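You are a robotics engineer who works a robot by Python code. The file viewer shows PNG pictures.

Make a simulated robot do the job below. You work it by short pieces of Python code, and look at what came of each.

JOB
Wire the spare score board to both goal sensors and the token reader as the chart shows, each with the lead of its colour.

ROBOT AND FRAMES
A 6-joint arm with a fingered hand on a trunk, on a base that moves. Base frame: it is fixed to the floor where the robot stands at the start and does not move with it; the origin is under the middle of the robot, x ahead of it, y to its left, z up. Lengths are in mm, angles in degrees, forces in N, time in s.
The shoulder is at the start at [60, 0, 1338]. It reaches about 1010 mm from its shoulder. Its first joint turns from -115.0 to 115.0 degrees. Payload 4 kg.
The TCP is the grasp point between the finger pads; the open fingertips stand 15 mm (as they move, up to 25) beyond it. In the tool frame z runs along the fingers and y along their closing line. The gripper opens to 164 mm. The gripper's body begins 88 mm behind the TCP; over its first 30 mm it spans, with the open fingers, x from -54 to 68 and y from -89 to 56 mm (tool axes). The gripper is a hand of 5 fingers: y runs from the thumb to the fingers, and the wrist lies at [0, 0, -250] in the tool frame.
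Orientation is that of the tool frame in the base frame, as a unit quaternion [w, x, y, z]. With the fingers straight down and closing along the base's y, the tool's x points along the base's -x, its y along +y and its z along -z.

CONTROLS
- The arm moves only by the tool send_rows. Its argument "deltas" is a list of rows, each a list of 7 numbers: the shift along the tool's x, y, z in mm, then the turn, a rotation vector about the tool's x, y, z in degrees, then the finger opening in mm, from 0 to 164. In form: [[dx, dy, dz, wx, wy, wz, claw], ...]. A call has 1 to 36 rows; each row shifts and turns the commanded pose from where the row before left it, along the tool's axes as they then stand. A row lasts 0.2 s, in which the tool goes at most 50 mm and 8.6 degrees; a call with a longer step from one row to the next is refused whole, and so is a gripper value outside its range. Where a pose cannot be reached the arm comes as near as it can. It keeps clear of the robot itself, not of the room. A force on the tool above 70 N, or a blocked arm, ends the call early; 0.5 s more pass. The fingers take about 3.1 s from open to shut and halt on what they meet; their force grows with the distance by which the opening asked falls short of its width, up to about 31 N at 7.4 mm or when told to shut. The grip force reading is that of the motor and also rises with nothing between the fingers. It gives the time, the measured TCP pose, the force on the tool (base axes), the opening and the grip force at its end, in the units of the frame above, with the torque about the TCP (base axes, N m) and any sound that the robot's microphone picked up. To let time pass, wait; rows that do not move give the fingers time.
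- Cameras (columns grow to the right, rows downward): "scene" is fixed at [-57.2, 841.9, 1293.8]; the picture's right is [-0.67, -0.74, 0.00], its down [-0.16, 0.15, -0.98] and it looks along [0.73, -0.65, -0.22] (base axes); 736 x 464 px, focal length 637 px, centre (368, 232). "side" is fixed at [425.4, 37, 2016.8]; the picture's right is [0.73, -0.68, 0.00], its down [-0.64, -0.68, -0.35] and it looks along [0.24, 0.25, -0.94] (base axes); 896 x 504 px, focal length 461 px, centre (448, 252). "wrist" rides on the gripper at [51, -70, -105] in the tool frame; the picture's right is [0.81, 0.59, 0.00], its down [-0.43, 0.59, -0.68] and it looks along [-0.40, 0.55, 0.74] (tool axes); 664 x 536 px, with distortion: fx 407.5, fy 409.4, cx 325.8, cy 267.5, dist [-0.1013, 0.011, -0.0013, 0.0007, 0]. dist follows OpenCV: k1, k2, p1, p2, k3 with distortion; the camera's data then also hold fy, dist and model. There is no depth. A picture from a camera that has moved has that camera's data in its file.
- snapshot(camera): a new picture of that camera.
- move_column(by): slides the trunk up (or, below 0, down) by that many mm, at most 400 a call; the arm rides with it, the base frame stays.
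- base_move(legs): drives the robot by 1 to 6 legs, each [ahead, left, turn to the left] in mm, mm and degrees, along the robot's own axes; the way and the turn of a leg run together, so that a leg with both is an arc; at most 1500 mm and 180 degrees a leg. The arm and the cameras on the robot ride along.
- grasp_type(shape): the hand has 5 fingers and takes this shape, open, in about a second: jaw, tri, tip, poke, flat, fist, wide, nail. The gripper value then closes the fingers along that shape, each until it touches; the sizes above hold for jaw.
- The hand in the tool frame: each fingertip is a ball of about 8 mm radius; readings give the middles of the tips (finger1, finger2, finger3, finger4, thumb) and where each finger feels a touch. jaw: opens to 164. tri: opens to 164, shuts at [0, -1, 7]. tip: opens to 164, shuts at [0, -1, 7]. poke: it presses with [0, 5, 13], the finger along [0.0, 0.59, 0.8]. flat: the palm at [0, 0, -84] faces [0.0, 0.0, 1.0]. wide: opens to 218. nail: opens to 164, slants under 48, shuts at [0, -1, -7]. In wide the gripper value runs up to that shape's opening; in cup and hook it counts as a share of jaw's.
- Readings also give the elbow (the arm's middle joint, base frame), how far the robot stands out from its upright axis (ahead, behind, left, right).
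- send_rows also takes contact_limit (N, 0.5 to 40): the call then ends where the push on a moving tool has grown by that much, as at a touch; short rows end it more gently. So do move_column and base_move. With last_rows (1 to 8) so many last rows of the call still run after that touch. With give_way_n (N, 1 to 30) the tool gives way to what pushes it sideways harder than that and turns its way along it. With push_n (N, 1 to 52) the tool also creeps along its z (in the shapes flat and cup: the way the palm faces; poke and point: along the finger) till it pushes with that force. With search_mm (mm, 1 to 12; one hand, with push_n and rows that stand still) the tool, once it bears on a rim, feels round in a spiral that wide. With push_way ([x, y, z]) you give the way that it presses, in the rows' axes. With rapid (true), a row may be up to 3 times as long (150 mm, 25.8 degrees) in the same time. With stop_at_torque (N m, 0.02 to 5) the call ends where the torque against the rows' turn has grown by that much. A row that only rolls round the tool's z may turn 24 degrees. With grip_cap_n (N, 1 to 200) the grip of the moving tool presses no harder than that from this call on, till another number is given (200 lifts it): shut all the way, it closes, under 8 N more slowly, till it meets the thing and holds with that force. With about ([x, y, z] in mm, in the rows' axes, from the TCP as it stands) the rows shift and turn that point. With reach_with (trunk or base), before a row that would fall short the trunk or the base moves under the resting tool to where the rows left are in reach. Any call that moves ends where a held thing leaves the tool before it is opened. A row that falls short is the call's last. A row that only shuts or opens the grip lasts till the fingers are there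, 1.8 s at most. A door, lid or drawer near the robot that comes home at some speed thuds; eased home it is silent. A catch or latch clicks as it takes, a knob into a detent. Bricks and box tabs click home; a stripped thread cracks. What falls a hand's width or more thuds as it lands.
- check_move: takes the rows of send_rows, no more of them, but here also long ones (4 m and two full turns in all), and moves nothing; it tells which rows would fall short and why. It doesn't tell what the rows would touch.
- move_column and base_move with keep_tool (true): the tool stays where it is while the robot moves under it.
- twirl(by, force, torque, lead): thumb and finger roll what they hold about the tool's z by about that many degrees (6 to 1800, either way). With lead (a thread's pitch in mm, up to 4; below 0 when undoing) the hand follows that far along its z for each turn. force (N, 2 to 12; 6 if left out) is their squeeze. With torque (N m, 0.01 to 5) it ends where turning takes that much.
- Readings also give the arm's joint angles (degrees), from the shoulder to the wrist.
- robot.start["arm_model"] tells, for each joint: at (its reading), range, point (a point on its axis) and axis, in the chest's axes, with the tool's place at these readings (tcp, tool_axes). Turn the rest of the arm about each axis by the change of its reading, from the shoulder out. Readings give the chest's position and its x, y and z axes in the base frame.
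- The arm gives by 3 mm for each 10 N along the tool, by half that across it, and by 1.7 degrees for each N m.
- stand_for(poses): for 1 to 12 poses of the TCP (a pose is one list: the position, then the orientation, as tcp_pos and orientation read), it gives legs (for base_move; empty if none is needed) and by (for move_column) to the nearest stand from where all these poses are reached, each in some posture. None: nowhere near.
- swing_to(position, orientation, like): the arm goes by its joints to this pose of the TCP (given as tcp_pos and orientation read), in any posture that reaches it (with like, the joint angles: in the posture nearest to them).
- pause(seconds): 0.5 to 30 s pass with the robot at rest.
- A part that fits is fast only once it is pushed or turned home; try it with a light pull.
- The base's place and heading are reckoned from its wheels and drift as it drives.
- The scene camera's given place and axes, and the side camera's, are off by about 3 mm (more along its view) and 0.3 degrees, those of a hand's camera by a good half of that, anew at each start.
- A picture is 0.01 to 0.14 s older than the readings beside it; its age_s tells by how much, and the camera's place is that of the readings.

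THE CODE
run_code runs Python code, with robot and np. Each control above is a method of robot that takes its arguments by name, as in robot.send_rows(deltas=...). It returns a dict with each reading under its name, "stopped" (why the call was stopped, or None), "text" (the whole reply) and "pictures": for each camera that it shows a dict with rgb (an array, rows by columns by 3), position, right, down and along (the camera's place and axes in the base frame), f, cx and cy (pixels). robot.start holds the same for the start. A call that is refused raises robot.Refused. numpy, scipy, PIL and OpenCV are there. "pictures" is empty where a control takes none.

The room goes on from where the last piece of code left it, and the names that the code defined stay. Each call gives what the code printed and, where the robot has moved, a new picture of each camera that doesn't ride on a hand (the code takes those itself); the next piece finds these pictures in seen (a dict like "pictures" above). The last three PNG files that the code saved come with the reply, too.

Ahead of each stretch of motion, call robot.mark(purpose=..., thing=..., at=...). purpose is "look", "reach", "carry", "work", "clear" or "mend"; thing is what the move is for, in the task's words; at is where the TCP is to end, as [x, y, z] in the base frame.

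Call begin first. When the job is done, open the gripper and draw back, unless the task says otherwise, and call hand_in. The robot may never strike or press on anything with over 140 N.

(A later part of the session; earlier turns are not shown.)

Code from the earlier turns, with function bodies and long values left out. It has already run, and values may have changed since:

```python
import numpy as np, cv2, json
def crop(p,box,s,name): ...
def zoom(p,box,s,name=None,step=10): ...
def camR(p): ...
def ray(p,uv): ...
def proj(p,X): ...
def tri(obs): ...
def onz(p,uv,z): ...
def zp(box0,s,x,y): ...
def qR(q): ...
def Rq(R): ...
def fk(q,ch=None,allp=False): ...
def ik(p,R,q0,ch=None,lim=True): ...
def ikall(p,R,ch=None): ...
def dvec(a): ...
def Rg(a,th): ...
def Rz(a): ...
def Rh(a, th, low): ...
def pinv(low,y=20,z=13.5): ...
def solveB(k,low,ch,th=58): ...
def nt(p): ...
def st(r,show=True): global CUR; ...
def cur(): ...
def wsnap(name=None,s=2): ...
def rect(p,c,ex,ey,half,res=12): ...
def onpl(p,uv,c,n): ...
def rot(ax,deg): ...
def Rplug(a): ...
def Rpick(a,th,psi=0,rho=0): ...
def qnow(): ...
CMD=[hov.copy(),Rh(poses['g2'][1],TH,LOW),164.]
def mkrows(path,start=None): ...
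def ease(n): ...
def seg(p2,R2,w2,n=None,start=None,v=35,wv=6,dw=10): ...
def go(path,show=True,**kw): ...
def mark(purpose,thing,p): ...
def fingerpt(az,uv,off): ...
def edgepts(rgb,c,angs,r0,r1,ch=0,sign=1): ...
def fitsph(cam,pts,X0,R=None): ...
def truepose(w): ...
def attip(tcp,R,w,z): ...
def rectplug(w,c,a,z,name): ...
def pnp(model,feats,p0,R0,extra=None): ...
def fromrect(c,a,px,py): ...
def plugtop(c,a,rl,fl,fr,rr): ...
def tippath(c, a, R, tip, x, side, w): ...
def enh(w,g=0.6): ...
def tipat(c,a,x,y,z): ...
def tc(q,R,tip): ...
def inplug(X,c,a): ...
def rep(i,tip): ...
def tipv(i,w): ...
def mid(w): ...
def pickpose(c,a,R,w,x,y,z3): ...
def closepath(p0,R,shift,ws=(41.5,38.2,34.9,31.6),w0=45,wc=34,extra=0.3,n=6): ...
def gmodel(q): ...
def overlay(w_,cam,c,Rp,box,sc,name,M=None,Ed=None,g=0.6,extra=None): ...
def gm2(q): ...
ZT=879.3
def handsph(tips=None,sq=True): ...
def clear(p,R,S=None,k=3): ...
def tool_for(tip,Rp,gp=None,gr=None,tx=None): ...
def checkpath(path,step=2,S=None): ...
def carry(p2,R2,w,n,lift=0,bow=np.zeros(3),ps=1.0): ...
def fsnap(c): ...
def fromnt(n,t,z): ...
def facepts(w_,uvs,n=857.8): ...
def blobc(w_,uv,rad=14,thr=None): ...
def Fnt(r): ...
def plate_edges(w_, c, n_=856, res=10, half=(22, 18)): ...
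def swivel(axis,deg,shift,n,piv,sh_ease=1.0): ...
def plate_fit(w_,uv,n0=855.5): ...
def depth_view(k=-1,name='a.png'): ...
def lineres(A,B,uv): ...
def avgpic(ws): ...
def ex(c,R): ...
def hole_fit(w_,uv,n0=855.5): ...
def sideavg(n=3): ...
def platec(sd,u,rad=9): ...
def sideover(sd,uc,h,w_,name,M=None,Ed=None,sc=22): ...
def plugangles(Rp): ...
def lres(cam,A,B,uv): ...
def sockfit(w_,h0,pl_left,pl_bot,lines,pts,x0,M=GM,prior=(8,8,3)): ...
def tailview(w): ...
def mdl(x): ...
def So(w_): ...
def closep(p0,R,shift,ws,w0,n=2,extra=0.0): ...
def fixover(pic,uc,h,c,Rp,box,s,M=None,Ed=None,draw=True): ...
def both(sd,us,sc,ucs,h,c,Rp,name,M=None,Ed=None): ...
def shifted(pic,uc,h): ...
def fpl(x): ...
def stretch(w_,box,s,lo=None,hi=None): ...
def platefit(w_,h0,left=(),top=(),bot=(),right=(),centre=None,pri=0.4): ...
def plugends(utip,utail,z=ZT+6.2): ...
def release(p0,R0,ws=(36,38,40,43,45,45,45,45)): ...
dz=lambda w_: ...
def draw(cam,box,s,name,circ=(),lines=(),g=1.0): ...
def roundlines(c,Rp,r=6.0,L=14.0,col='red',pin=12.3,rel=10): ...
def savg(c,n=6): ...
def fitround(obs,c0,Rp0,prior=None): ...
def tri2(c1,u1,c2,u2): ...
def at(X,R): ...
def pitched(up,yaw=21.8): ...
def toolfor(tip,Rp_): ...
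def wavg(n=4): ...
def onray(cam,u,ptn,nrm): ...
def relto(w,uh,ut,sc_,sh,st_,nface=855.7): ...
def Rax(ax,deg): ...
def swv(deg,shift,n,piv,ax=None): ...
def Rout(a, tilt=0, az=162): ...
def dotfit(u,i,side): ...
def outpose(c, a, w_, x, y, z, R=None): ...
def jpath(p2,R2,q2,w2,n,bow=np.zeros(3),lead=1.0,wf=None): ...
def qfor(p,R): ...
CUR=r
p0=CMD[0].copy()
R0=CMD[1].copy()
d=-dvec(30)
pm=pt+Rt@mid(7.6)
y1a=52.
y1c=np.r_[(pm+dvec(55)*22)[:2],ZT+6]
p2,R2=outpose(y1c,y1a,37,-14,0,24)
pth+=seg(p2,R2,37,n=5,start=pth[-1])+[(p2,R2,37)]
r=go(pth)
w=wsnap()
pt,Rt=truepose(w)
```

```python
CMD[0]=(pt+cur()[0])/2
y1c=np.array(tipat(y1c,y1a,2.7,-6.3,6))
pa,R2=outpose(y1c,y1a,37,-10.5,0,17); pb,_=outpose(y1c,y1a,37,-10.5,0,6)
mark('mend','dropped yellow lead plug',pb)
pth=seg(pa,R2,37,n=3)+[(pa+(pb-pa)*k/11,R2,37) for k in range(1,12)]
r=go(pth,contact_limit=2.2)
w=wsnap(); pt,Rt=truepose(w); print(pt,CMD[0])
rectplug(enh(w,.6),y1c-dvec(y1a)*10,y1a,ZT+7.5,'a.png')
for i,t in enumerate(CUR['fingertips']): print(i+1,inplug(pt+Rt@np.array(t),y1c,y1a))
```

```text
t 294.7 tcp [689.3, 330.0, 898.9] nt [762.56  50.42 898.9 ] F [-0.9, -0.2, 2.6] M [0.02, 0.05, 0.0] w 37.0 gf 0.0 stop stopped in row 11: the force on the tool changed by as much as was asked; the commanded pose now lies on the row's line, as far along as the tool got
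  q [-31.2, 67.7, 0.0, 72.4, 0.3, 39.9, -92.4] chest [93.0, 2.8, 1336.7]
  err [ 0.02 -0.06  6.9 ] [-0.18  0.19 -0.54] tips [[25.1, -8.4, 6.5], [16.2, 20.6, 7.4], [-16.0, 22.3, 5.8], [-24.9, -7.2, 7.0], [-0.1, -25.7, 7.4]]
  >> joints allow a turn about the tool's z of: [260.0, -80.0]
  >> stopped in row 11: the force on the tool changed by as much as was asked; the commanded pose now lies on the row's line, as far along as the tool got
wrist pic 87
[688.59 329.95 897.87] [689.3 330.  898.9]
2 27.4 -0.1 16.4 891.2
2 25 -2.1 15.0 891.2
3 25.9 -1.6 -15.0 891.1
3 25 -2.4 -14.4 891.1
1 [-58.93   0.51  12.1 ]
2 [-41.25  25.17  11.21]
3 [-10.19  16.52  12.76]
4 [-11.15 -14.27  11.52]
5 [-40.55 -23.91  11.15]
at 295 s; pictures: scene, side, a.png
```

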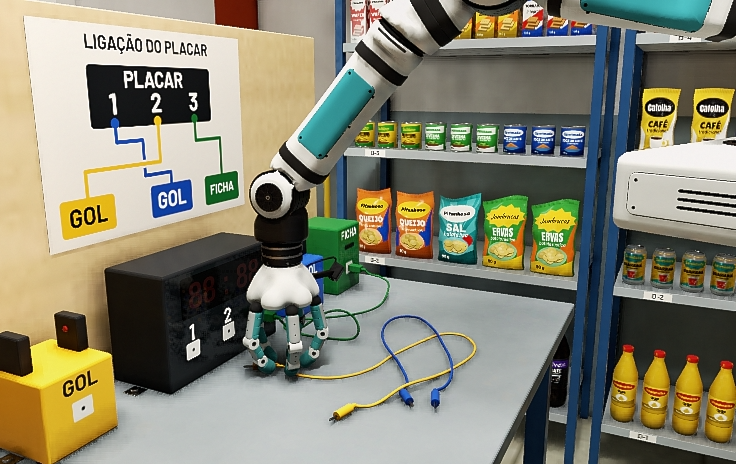

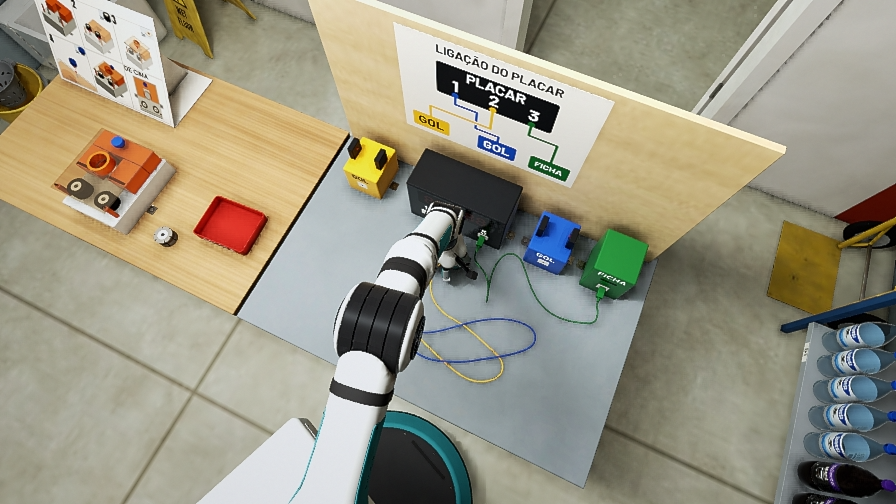

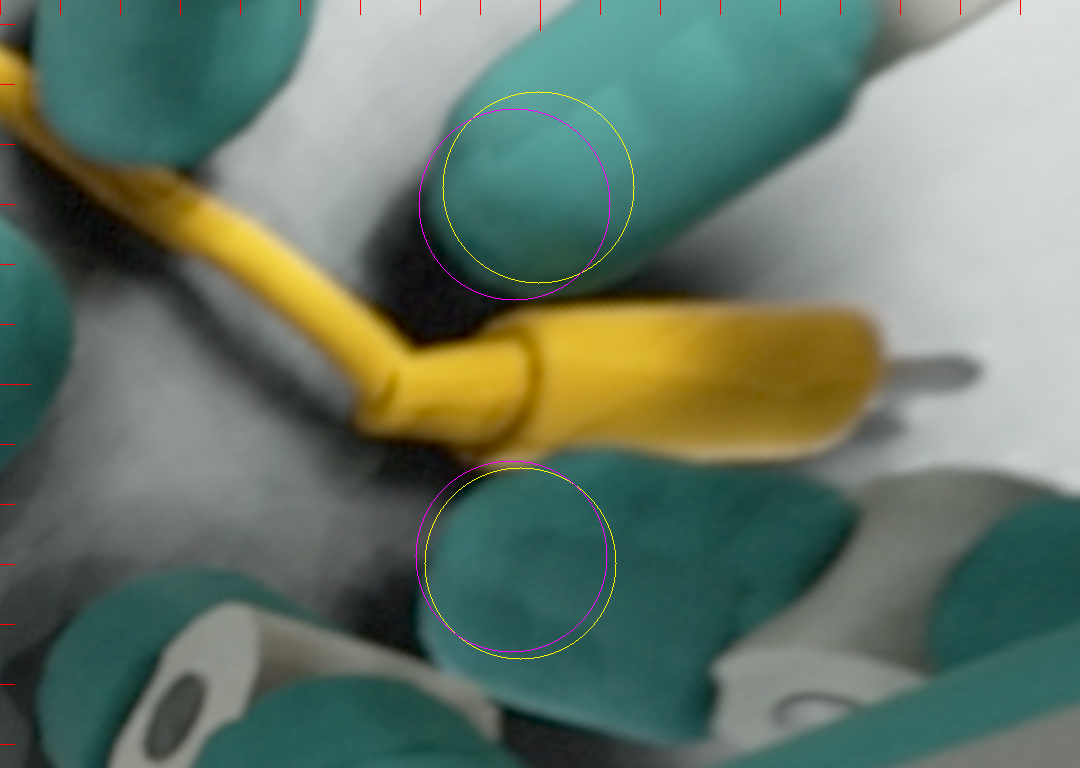

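```python
p0=CMD[0].copy(); R0=CMD[1].copy()
ws=[33.7,30.4,27.1]
pth=[(p0-R0@(mid(w_)-mid(37))+dvec(y1a)*0.5*(k+1)/3-np.array([0,0,0.7]),R0,w_) for k,w_ in enumerate(ws)]
pth+=[pth[-1]]*4
r=go(pth,grip_cap_n=8)
w=wsnap(); pt,Rt=truepose(w); print(pt,CMD[0])
rectplug(enh(w,.6),y1c-dvec(y1a)*10,y1a,ZT+7.5,'a.png')
for i,t in enumerate(CUR['fingertips']): print(i+1,inplug(pt+Rt@np.array(t),y1c,y1a))
zoom(enh(savg('scene'),.5),(235,345,325,395),12,'b.png',step=2)
```

```text
t 296.7 tcp [693.1, 332.2, 897.1] nt [766.9   51.05 897.1 ] F [0.7, 0.0, 1.7] M [-0.03, 0.0, -0.02] w 27.8 gf 0.0 stop None
  q [-31.3, 68.3, 0.0, 71.2, 0.2, 40.4, -92.1] chest [93.3, 2.8, 1336.8]
  err [ 1.   -1.33 -1.08] [ 0.14 -0.08 -0.  ] tips [[20.2, -6.9, 6.0], [10.6, 15.5, 6.0], [-11.2, 16.8, 5.9], [-20.1, -6.9, 5.3], [-0.1, -22.5, 5.3]]
  >> mean force: [-0.22, -0.2, 0.74]
  >> joints allow a turn about the tool's z of: [260.0, -80.0]
wrist pic 88
[693.59 334.06 897.25] [692.1  333.53 898.18]
2 20.2 0.3 10.8 890.6
2 25 4.2 13.6 890.6
3 21.3 0.9 -13.6 890.5
3 25 3.9 -15.8 890.5
1 [-47.47  -1.02  11.94]
2 [-31.23  17.15  11.98]
3 [-10.16  11.43  12.08]
4 [ -9.28 -13.87  12.63]
5 [-33.21 -22.28  12.6 ]
at 297 s; pictures: scene, side, a.png, b.png
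```

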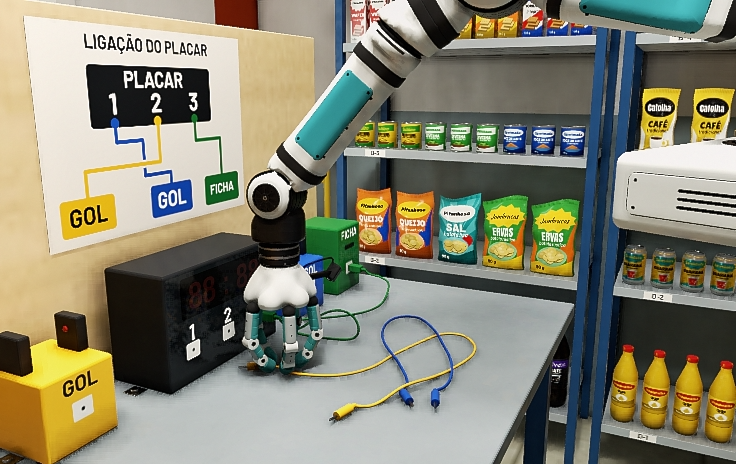

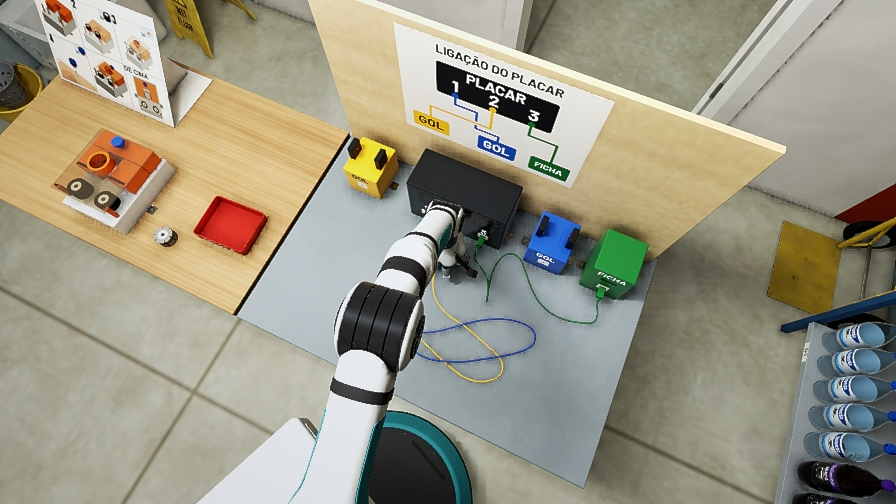

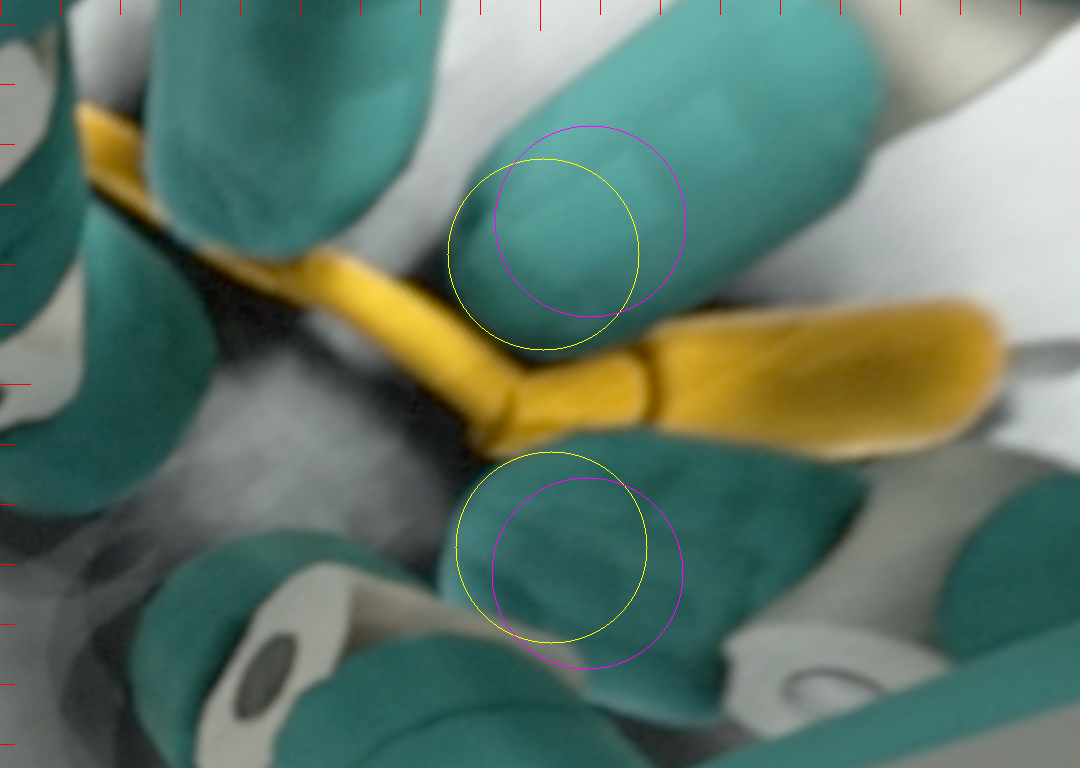

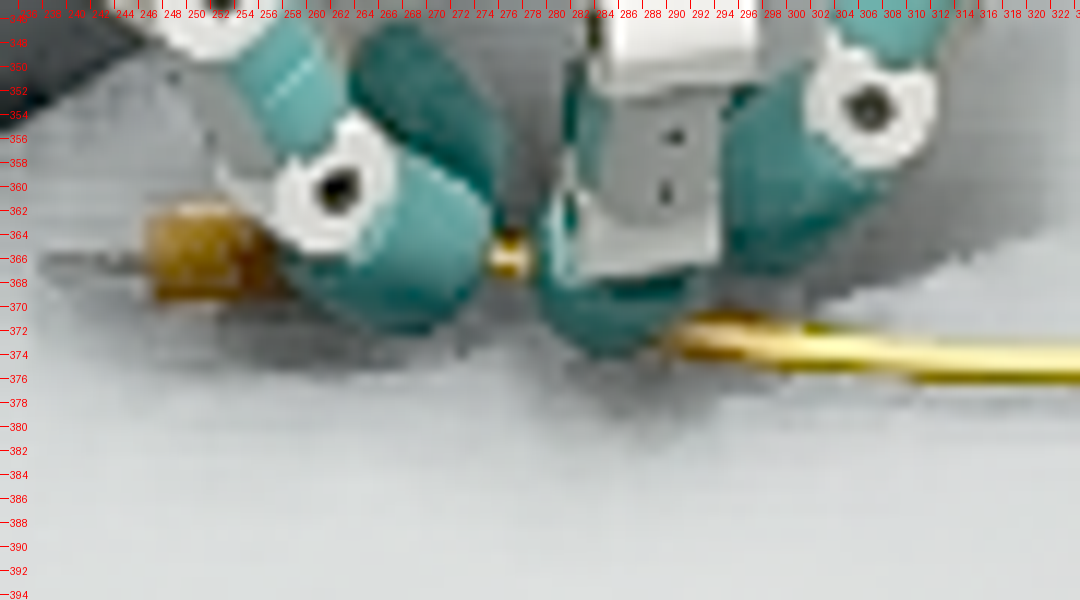

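```python
CMD[0]=(pt+cur()[0])/2
y1c=np.array(tipat(y1c,y1a,10.4,0.6,6)); y1a+=2.5
R2=Rout(y1a)
def ringat(c,a,x,y,z): return np.array(tipat(c,a,x,y,z+6.7))
p0=CMD[0].copy()
pa=ringat(y1c,y1a,-24,0,18)
mark('mend','dropped yellow lead plug',ringat(y1c,y1a,-24,0,9))
pth=[(p0+np.array([0,0,3]),CMD[1],27.1),(p0+np.array([0,0,7]),CMD[1],33),(p0+np.array([0,0,8]),CMD[1],40)]
pth+=seg(pa,R2,40,n=3,start=pth[-1])+[(pa,R2,40)]
r=go(pth)
w=wsnap(); pt,Rt=truepose(w); print(pt,CMD[0])
rectplug(enh(w,.6),y1c-dvec(y1a)*10,y1a,ZT+7,'a.png')
for i,t in enumerate(CUR['fingertips']): print(i+1,inplug(pt+Rt@np.array(t),y1c,y1a))
```

```text
t 298.6 tcp [700.8, 346.2, 905.2] nt [779.25  61.19 905.2 ] F [0.6, -0.1, 0.2] M [0.0, 0.06, 0.02] w 40.7 gf 0.1 stop None
  q [-31.8, 69.0, 0.0, 68.4, 0.2, 42.2, -95.2] chest [93.4, 3.0, 1336.7]
  err [-0.13  1.94  1.2 ] [0.11 0.04 0.48] tips [[27.3, -7.6, 6.3], [16.4, 22.2, 7.1], [-16.5, 22.1, 6.1], [-27.2, -8.5, 5.9], [0.1, -27.7, 6.5]]
  >> joints allow a turn about the tool's z of: [260.0, -70.0]
wrist pic 89
[699.68 346.32 902.72] [700.93 344.26 904.  ]
2 27.6 9.2 18.6 896.1
2 25 7.1 17.1 896.1
3 28.5 10.1 -14.4 896.1
3 25 7.3 -12.3 896.1
1 [-51.35   3.25  17.05]
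2 [-31.93  28.35  16.31]
3 [-0.61 18.29 17.39]
4 [  0.32 -14.11  17.57]
5 [-31.51 -24.14  16.88]
at 299 s; pictures: scene, side, a.png
```

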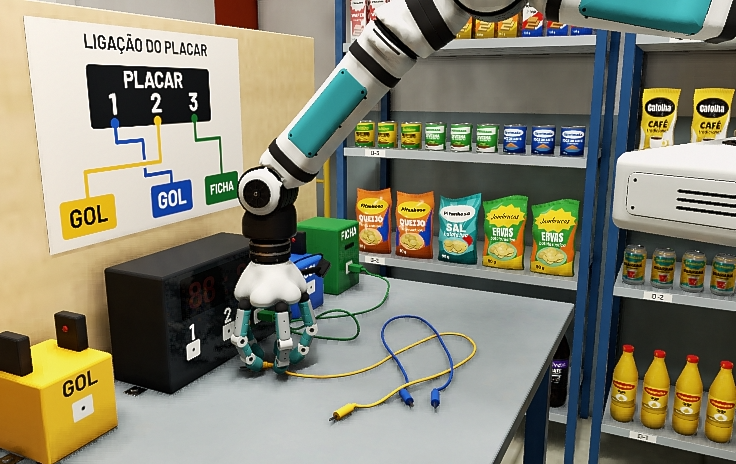

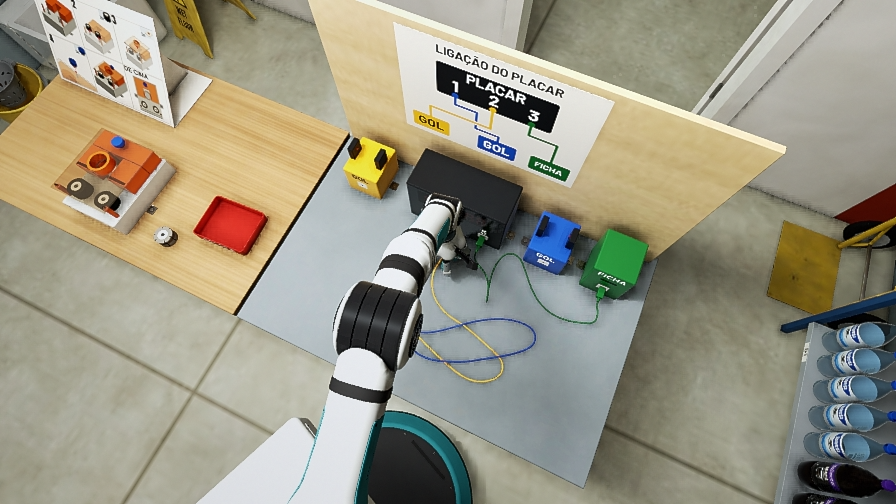

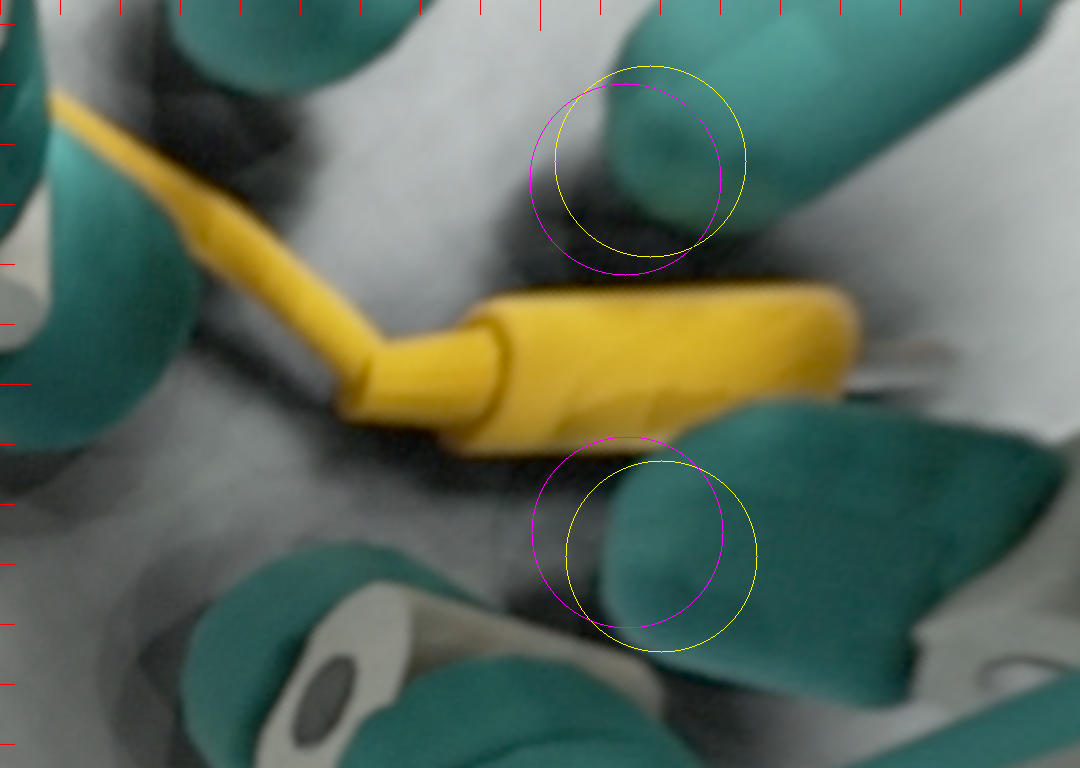

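```python
p0=CMD[0].copy(); R0=CMD[1].copy()
p1=p0-dvec(y1a)*3.5-dvec(y1a+90)*0.9
pth=[(p0+(p1-p0)*.6-np.array([0,0,1.5]),R0,40)]+[(p1-np.array([0,0,z]),R0,40) for z in np.arange(3,12.1,1.0)]
r=go(pth,contact_limit=2.5)
y1c=np.array(tipat(y1c,y1a,-2.3,1.2,6))
p0=CMD[0].copy(); R0=CMD[1].copy()
pth=[(p0-np.array([0,0,0.6]),R0,w_) for w_ in (36.7,33.4,30.1,26.8,23.5)]
pth+=[pth[-1]]*4
r=go(pth,grip_cap_n=8)
w=wsnap(); pt,Rt=truepose(w); print(pt,CMD[0])
rectplug(enh(w,.6),y1c-dvec(y1a)*10,y1a,ZT+7,'a.png')
for i,t in enumerate(CUR['fingertips']): print(i+1,inplug(pt+Rt@np.array(t),y1c,y1a))
zoom(enh(savg('scene'),.5),(225,340,315,390),12,'b.png',step=2)
```

```text
t 301.1 tcp [699.8, 341.5, 895.8] nt [776.58  57.19 895.8 ] F [0.7, 0.5, 1.6] M [-0.02, 0.01, 0.03] w 40.8 gf 0.1 stop stopped in row 10: the force on the tool changed by as much as was asked; the commanded pose now lies on the row's line, as far along as the tool got
  q [-31.6, 69.8, 0.0, 68.4, 0.2, 41.5, -95.3] chest [93.2, 2.9, 1336.7]
  err [0.17 0.62 3.8 ] [0.11 0.04 0.48] tips [[27.3, -7.6, 6.3], [15.9, 21.7, 5.8], [-16.5, 22.1, 6.1], [-27.2, -8.5, 5.9], [-0.7, -26.5, 5.6]]
  >> touch: [-, [16.8, 20.2, 14.7], -, -, [1.1, -29.2, 15.0]]
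  >> joints allow a turn about the tool's z of: [260.0, -70.0]
  >> stopped in row 10: the force on the tool changed by as much as was asked; the commanded pose now lies on the row's line, as far along as the tool got
t 303.9 tcp [699.6, 342.5, 896.2] nt [776.76  58.2  896.2 ] F [0.0, -1.6, 3.5] M [0.05, 0.02, 0.01] w 23.3 gf 0.2 stop None
  q [-31.6, 69.7, 0.0, 68.5, 0.3, 41.4, -95.4] chest [93.0, 2.7, 1336.8]
  err [-0.2  1.   1. ] [ 0.04 -0.11 -0.  ] tips [[18.4, -6.5, 7.2], [12.1, 15.8, 7.7], [-13.4, 17.3, 6.8], [-20.3, -6.0, 6.9], [0.3, -20.5, 5.7]]
  >> mean force: [-0.14, -0.36, 0.9]
  >> touch: [-, -, [-12.4, 13.6, 13.7], [-17.8, -2.8, 12.5], -]
  >> joints allow a turn about the tool's z of: [260.0, -70.0]
wrist pic 90
[697.79 342.28 896.34] [699.8 341.5 895.2]
2 21.9 2.5 13.2 889.7
2 25 5.0 15.0 889.7
3 21.2 2.1 -12.1 889.7
3 25 5.2 -14.3 889.7
1 [-44.61  -0.42   9.75]
2 [-31.86  18.93   9.32]
3 [-7.1  12.65 10.33]
4 [ -7.57 -11.65  10.22]
5 [-31.59 -19.24  11.31]
at 304 s; pictures: scene, side, a.png, b.png
```

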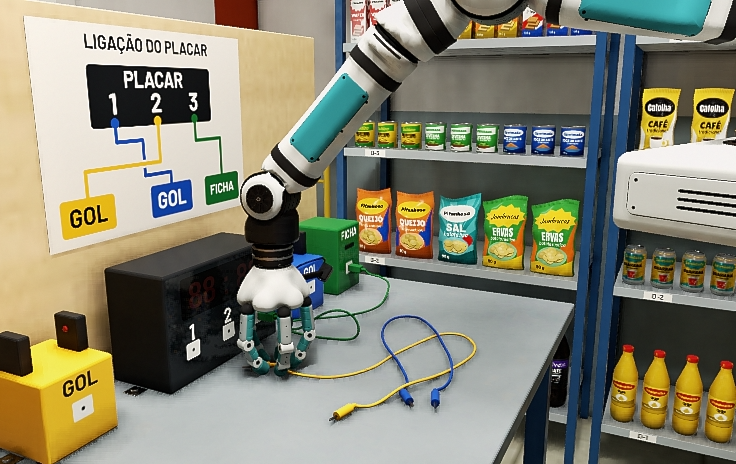

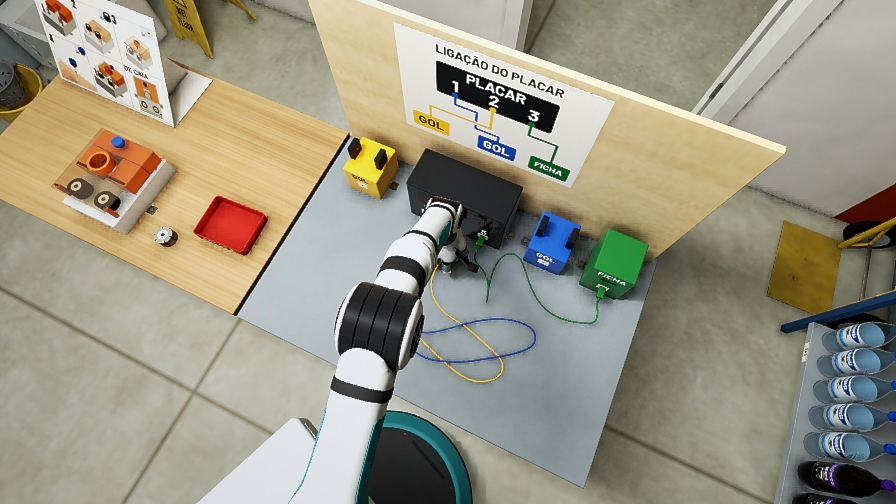

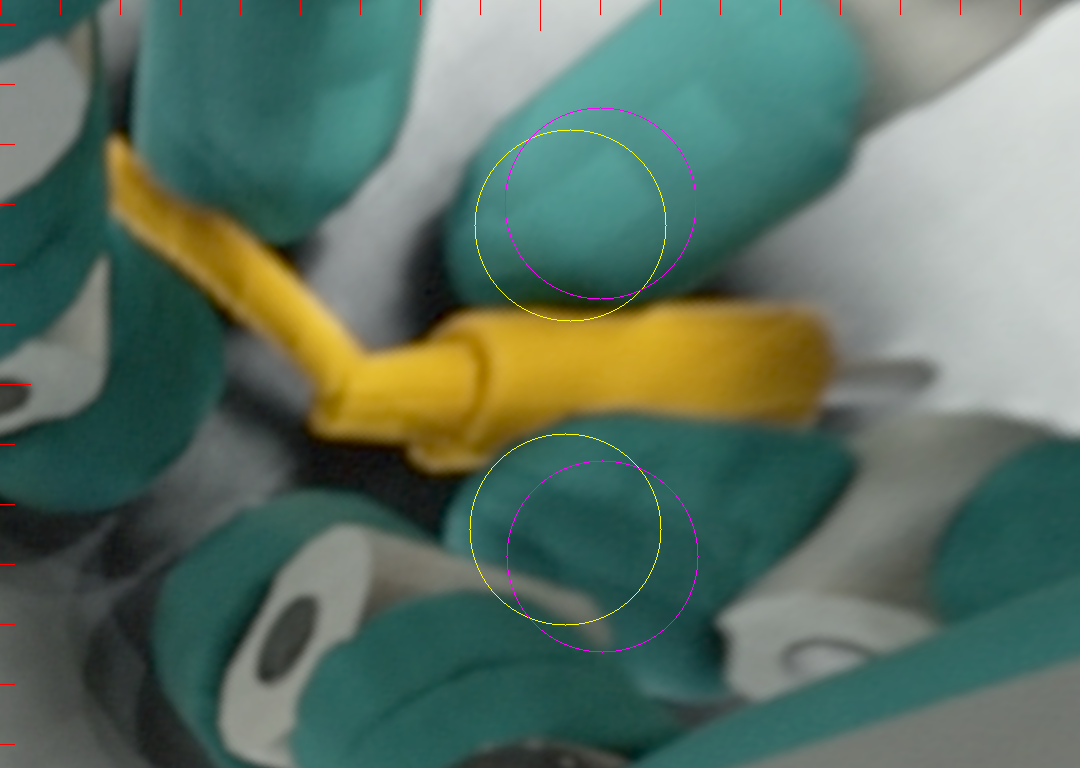

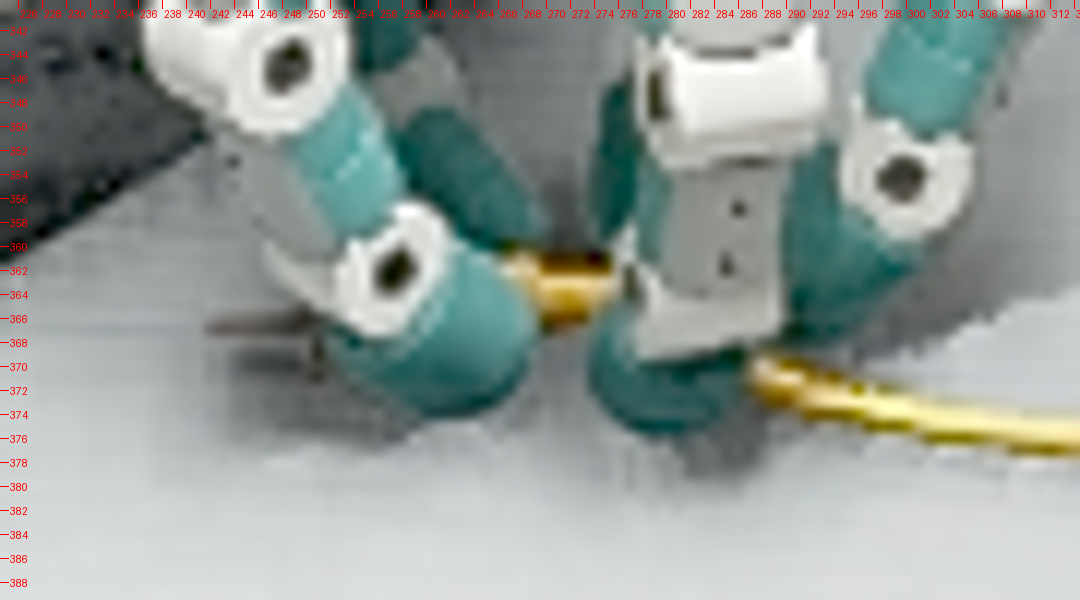

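```python
p0=CMD[0].copy(); R0=CMD[1].copy()
pth=[(p0,R0,w_) for w_ in (20.2,16.9)]
pth+=[pth[-1]]*5
r=go(pth,grip_cap_n=8)
w=wsnap(); pt,Rt=truepose(w); print(pt,CMD[0])
zoom(enh(wavg(3),.55),(215,170,405,370),5,'a.png',step=10)
ft=np.array(CUR['fingertips']); print('d34',np.linalg.norm(ft[2]-ft[3]))
zoom(enh(savg('scene'),.5),(225,340,315,390),12,'b.png',step=2)
```

```text
t 306.9 tcp [699.0, 341.5, 897.9] nt [775.83  57.49 897.9 ] F [-1.0, -1.2, 5.7] M [0.06, -0.06, 0.02] w 16.7 gf 0.1 stop None
  q [-31.6, 69.6, 0.0, 68.5, 0.3, 41.5, -95.4] chest [92.7, 2.4, 1336.8]
  err [-0.8  0.   2.7] [ 0.04 -0.11 -0.  ] tips [[15.7, -5.2, 7.3], [9.6, 14.3, 6.7], [-9.2, 14.5, 6.6], [-15.8, -5.9, 7.0], [0.5, -15.8, 6.8]]
  >> mean force: [-0.28, -1.0, 2.69]
  >> touch: [-, -, [-11.1, 10.5, 8.5], [-13.5, -1.4, 9.2], -]
  >> joints allow a turn about the tool's z of: [260.0, -70.0]
wrist pic 91
[698.04 342.51 895.67] [699.8 341.5 895.2]
d34 21.4448128926321
at 307 s; pictures: scene, side, a.png, b.png
```

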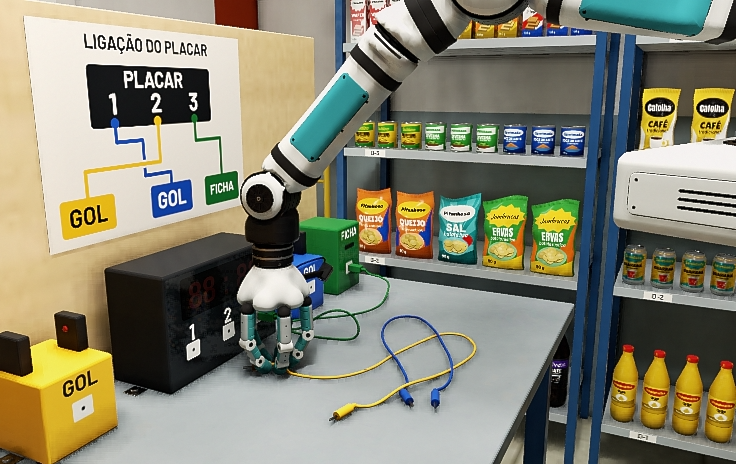

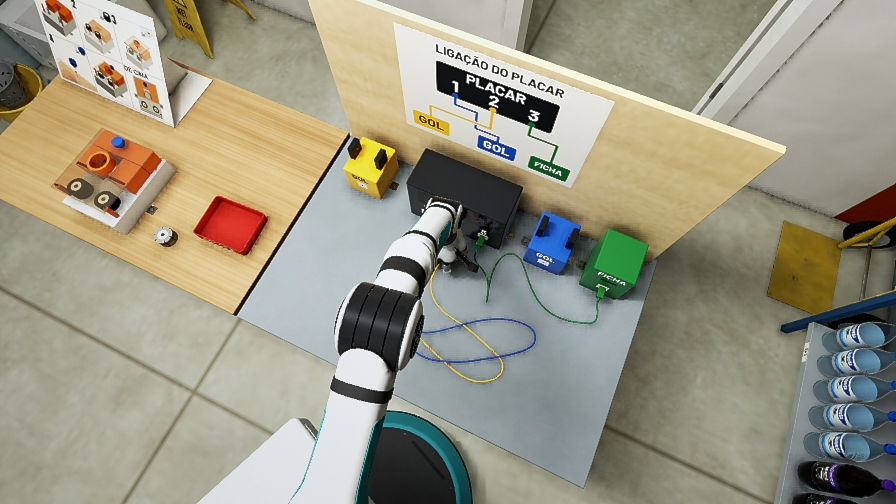

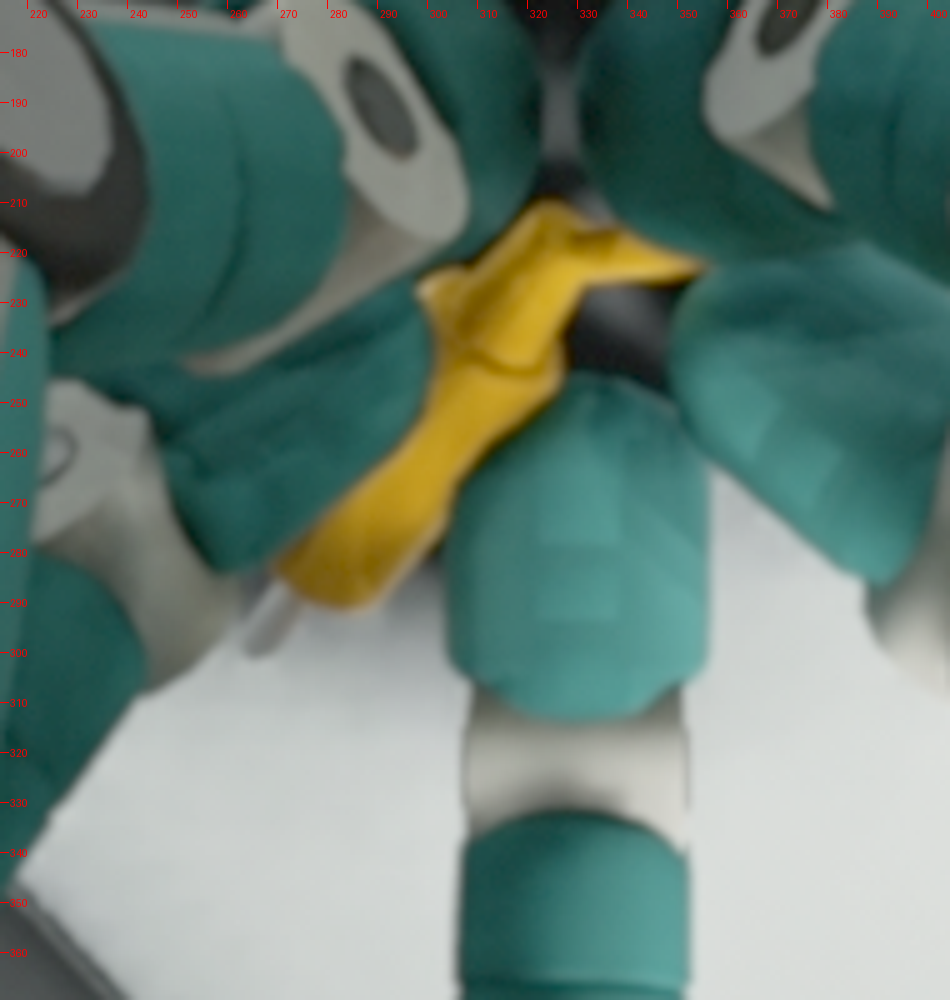

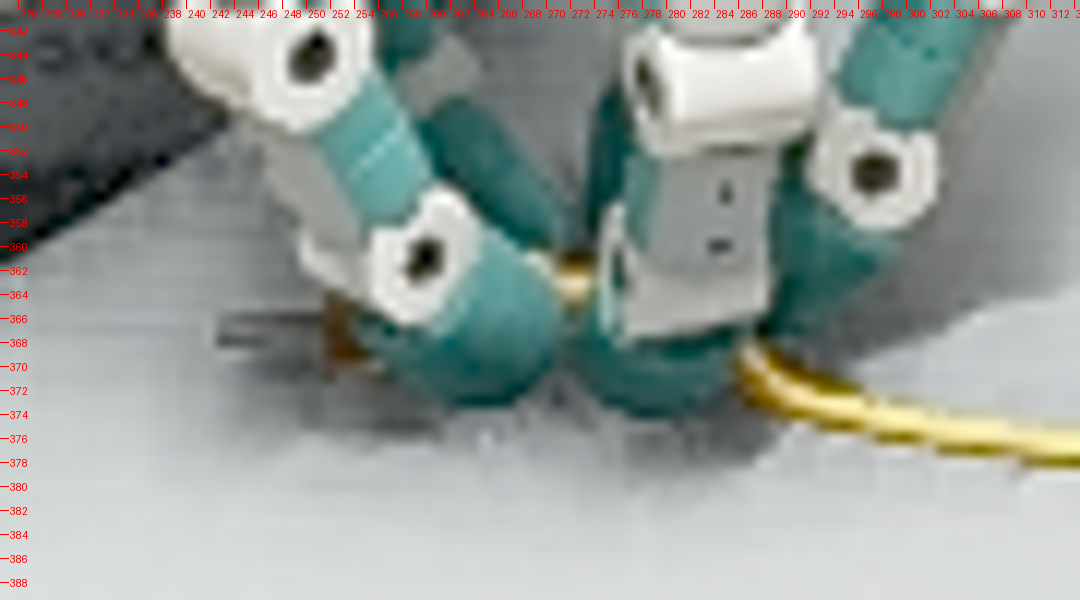

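```python
p0=CMD[0].copy(); R0=CMD[1].copy()
pth=[(p0,R0,w_) for w_ in (13.6,10.3,7.0)]
pth+=[pth[-1]]*5
r=go(pth,grip_cap_n=8)
w=wsnap(); pt,Rt=truepose(w); print(pt,CMD[0])
zoom(enh(wavg(3),.55),(215,170,405,370),5,'a.png',step=10)
ft=np.array(CUR['fingertips']); print('d34',np.linalg.norm(ft[2]-ft[3]))
zoom(enh(savg('scene'),.5),(225,340,315,390),12,'b.png',step=2)
```

```text
t 309.2 tcp [699.4, 342.7, 895.3] nt [776.65  58.46 895.3 ] F [-0.3, 0.9, 2.4] M [0.04, -0.06, 0.0] w 15.2 gf 8.5 stop None
  q [-31.6, 69.7, 0.0, 68.5, 0.3, 41.4, -95.4] chest [93.1, 3.0, 1336.7]
  err [-0.4  1.2  0.1] [ 0.07 -0.22 -0.15] tips [[12.1, -5.6, 5.4], [7.2, 7.5, 3.7], [-6.7, 11.1, 4.6], [-14.3, -8.5, 5.5], [0.6, -9.4, 3.3]]
  >> mean force: [0.24, 0.71, 3.32]
  >> touch: [-, -, [-4.9, 8.0, 7.1], [-13.2, -2.6, 7.8], -]
  >> joints allow a turn about the tool's z of: [260.0, -70.0]
wrist pic 92
[698.54 341.91 895.97] [699.8 341.5 895.2]
d34 21.041150158677166
at 309 s; pictures: scene, side, a.png, b.png
```

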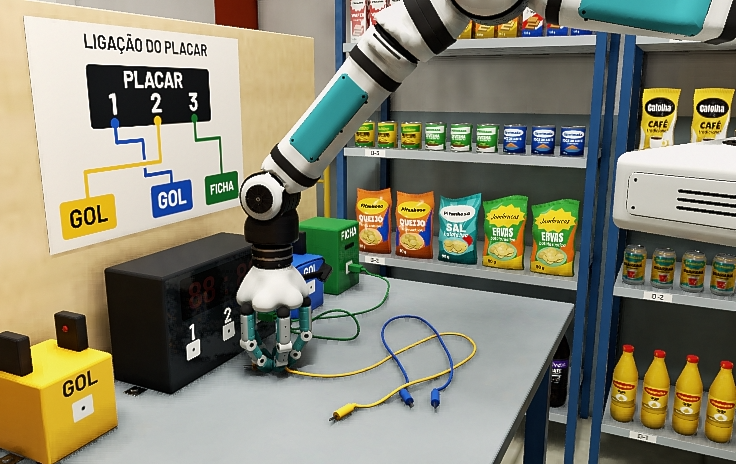

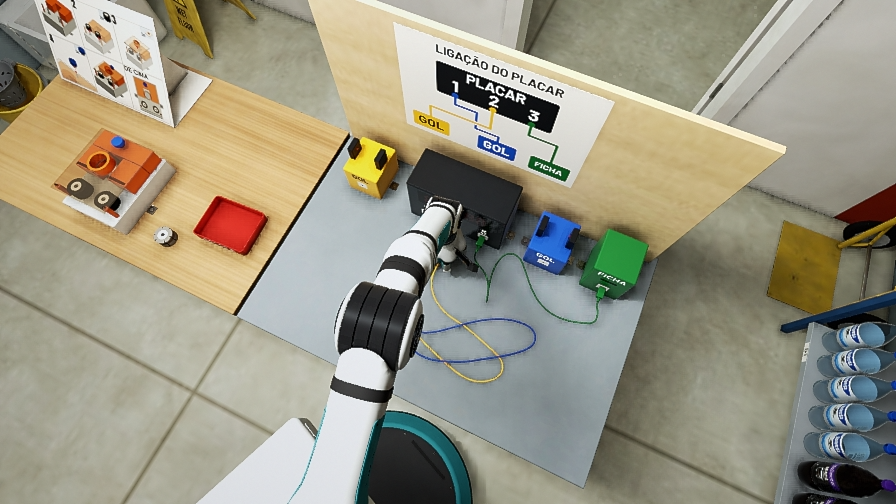

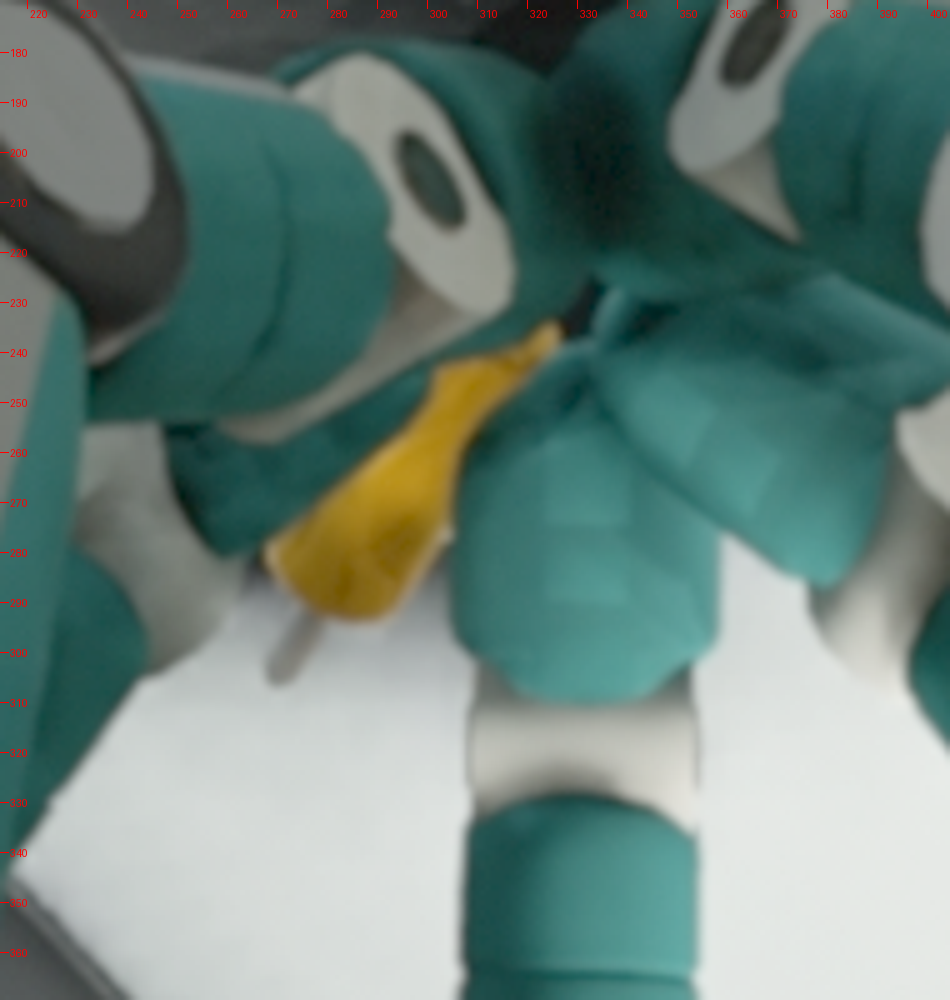

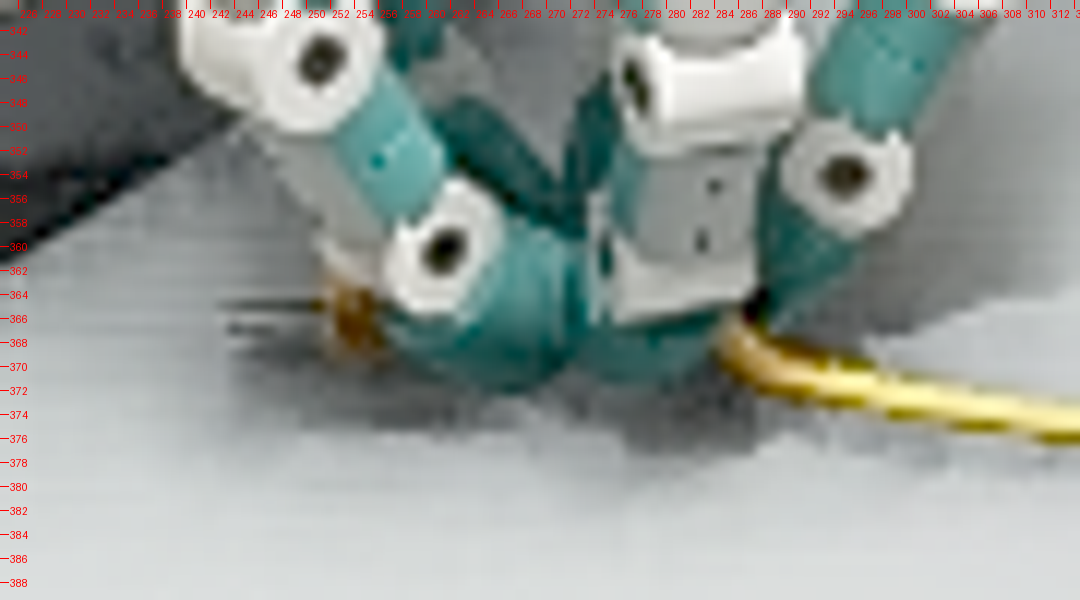

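```python
p0=CMD[0].copy(); R0=CMD[1].copy()
up=np.array([0,0,1.6])
pth=[(p0+up,R0,20),(p0+up-dvec(y1a)*2,R0,29),(p0+up-dvec(y1a)*4,R0,37)]
pth+=[pth[-1]]*3
r=go(pth)
w=wsnap(); pt,Rt=truepose(w); print(pt,CMD[0])
rectplug(enh(w,.6),y1c-dvec(y1a)*10,y1a,ZT+7,'a.png')
for i,t in enumerate(CUR['fingertips']): print(i+1,inplug(pt+Rt@np.array(t),y1c,y1a))
```

```text
t 310.6 tcp [694.6, 337.6, 896.8] nt [770.3  55.5 896.8] F [0.9, 0.0, 0.1] M [0.03, -0.01, -0.01] w 39.2 gf 0.1 stop None
  q [-31.5, 69.1, 0.0, 69.8, 0.3, 40.8, -95.4] chest [93.4, 3.0, 1336.7]
  err [-2.88 -0.64  0.  ] [0. 0. 0.] tips [[24.8, -9.1, 5.9], [16.4, 21.2, 7.3], [-17.6, 22.1, 5.6], [-26.3, -8.2, 5.8], [0.1, -27.6, 6.0]]
  >> mean force: [0.22, -0.12, 0.04]
  >> joints allow a turn about the tool's z of: [260.0, -70.0]
wrist pic 93
[695.21 339.91 896.21] [697.48 338.24 896.8 ]
2 28.3 4.2 17.7 889.6
2 25 1.6 15.8 889.6
3 27.5 3.8 -15.1 889.5
3 25 1.8 -13.6 889.5
1 [-54.94  -0.22  10.95]
2 [-37.75  26.11   9.62]
3 [-5.08 16.67 11.38]
4 [ -5.96 -14.84  11.14]
5 [-37.   -25.33  10.86]
at 311 s; pictures: scene, side, a.png
```

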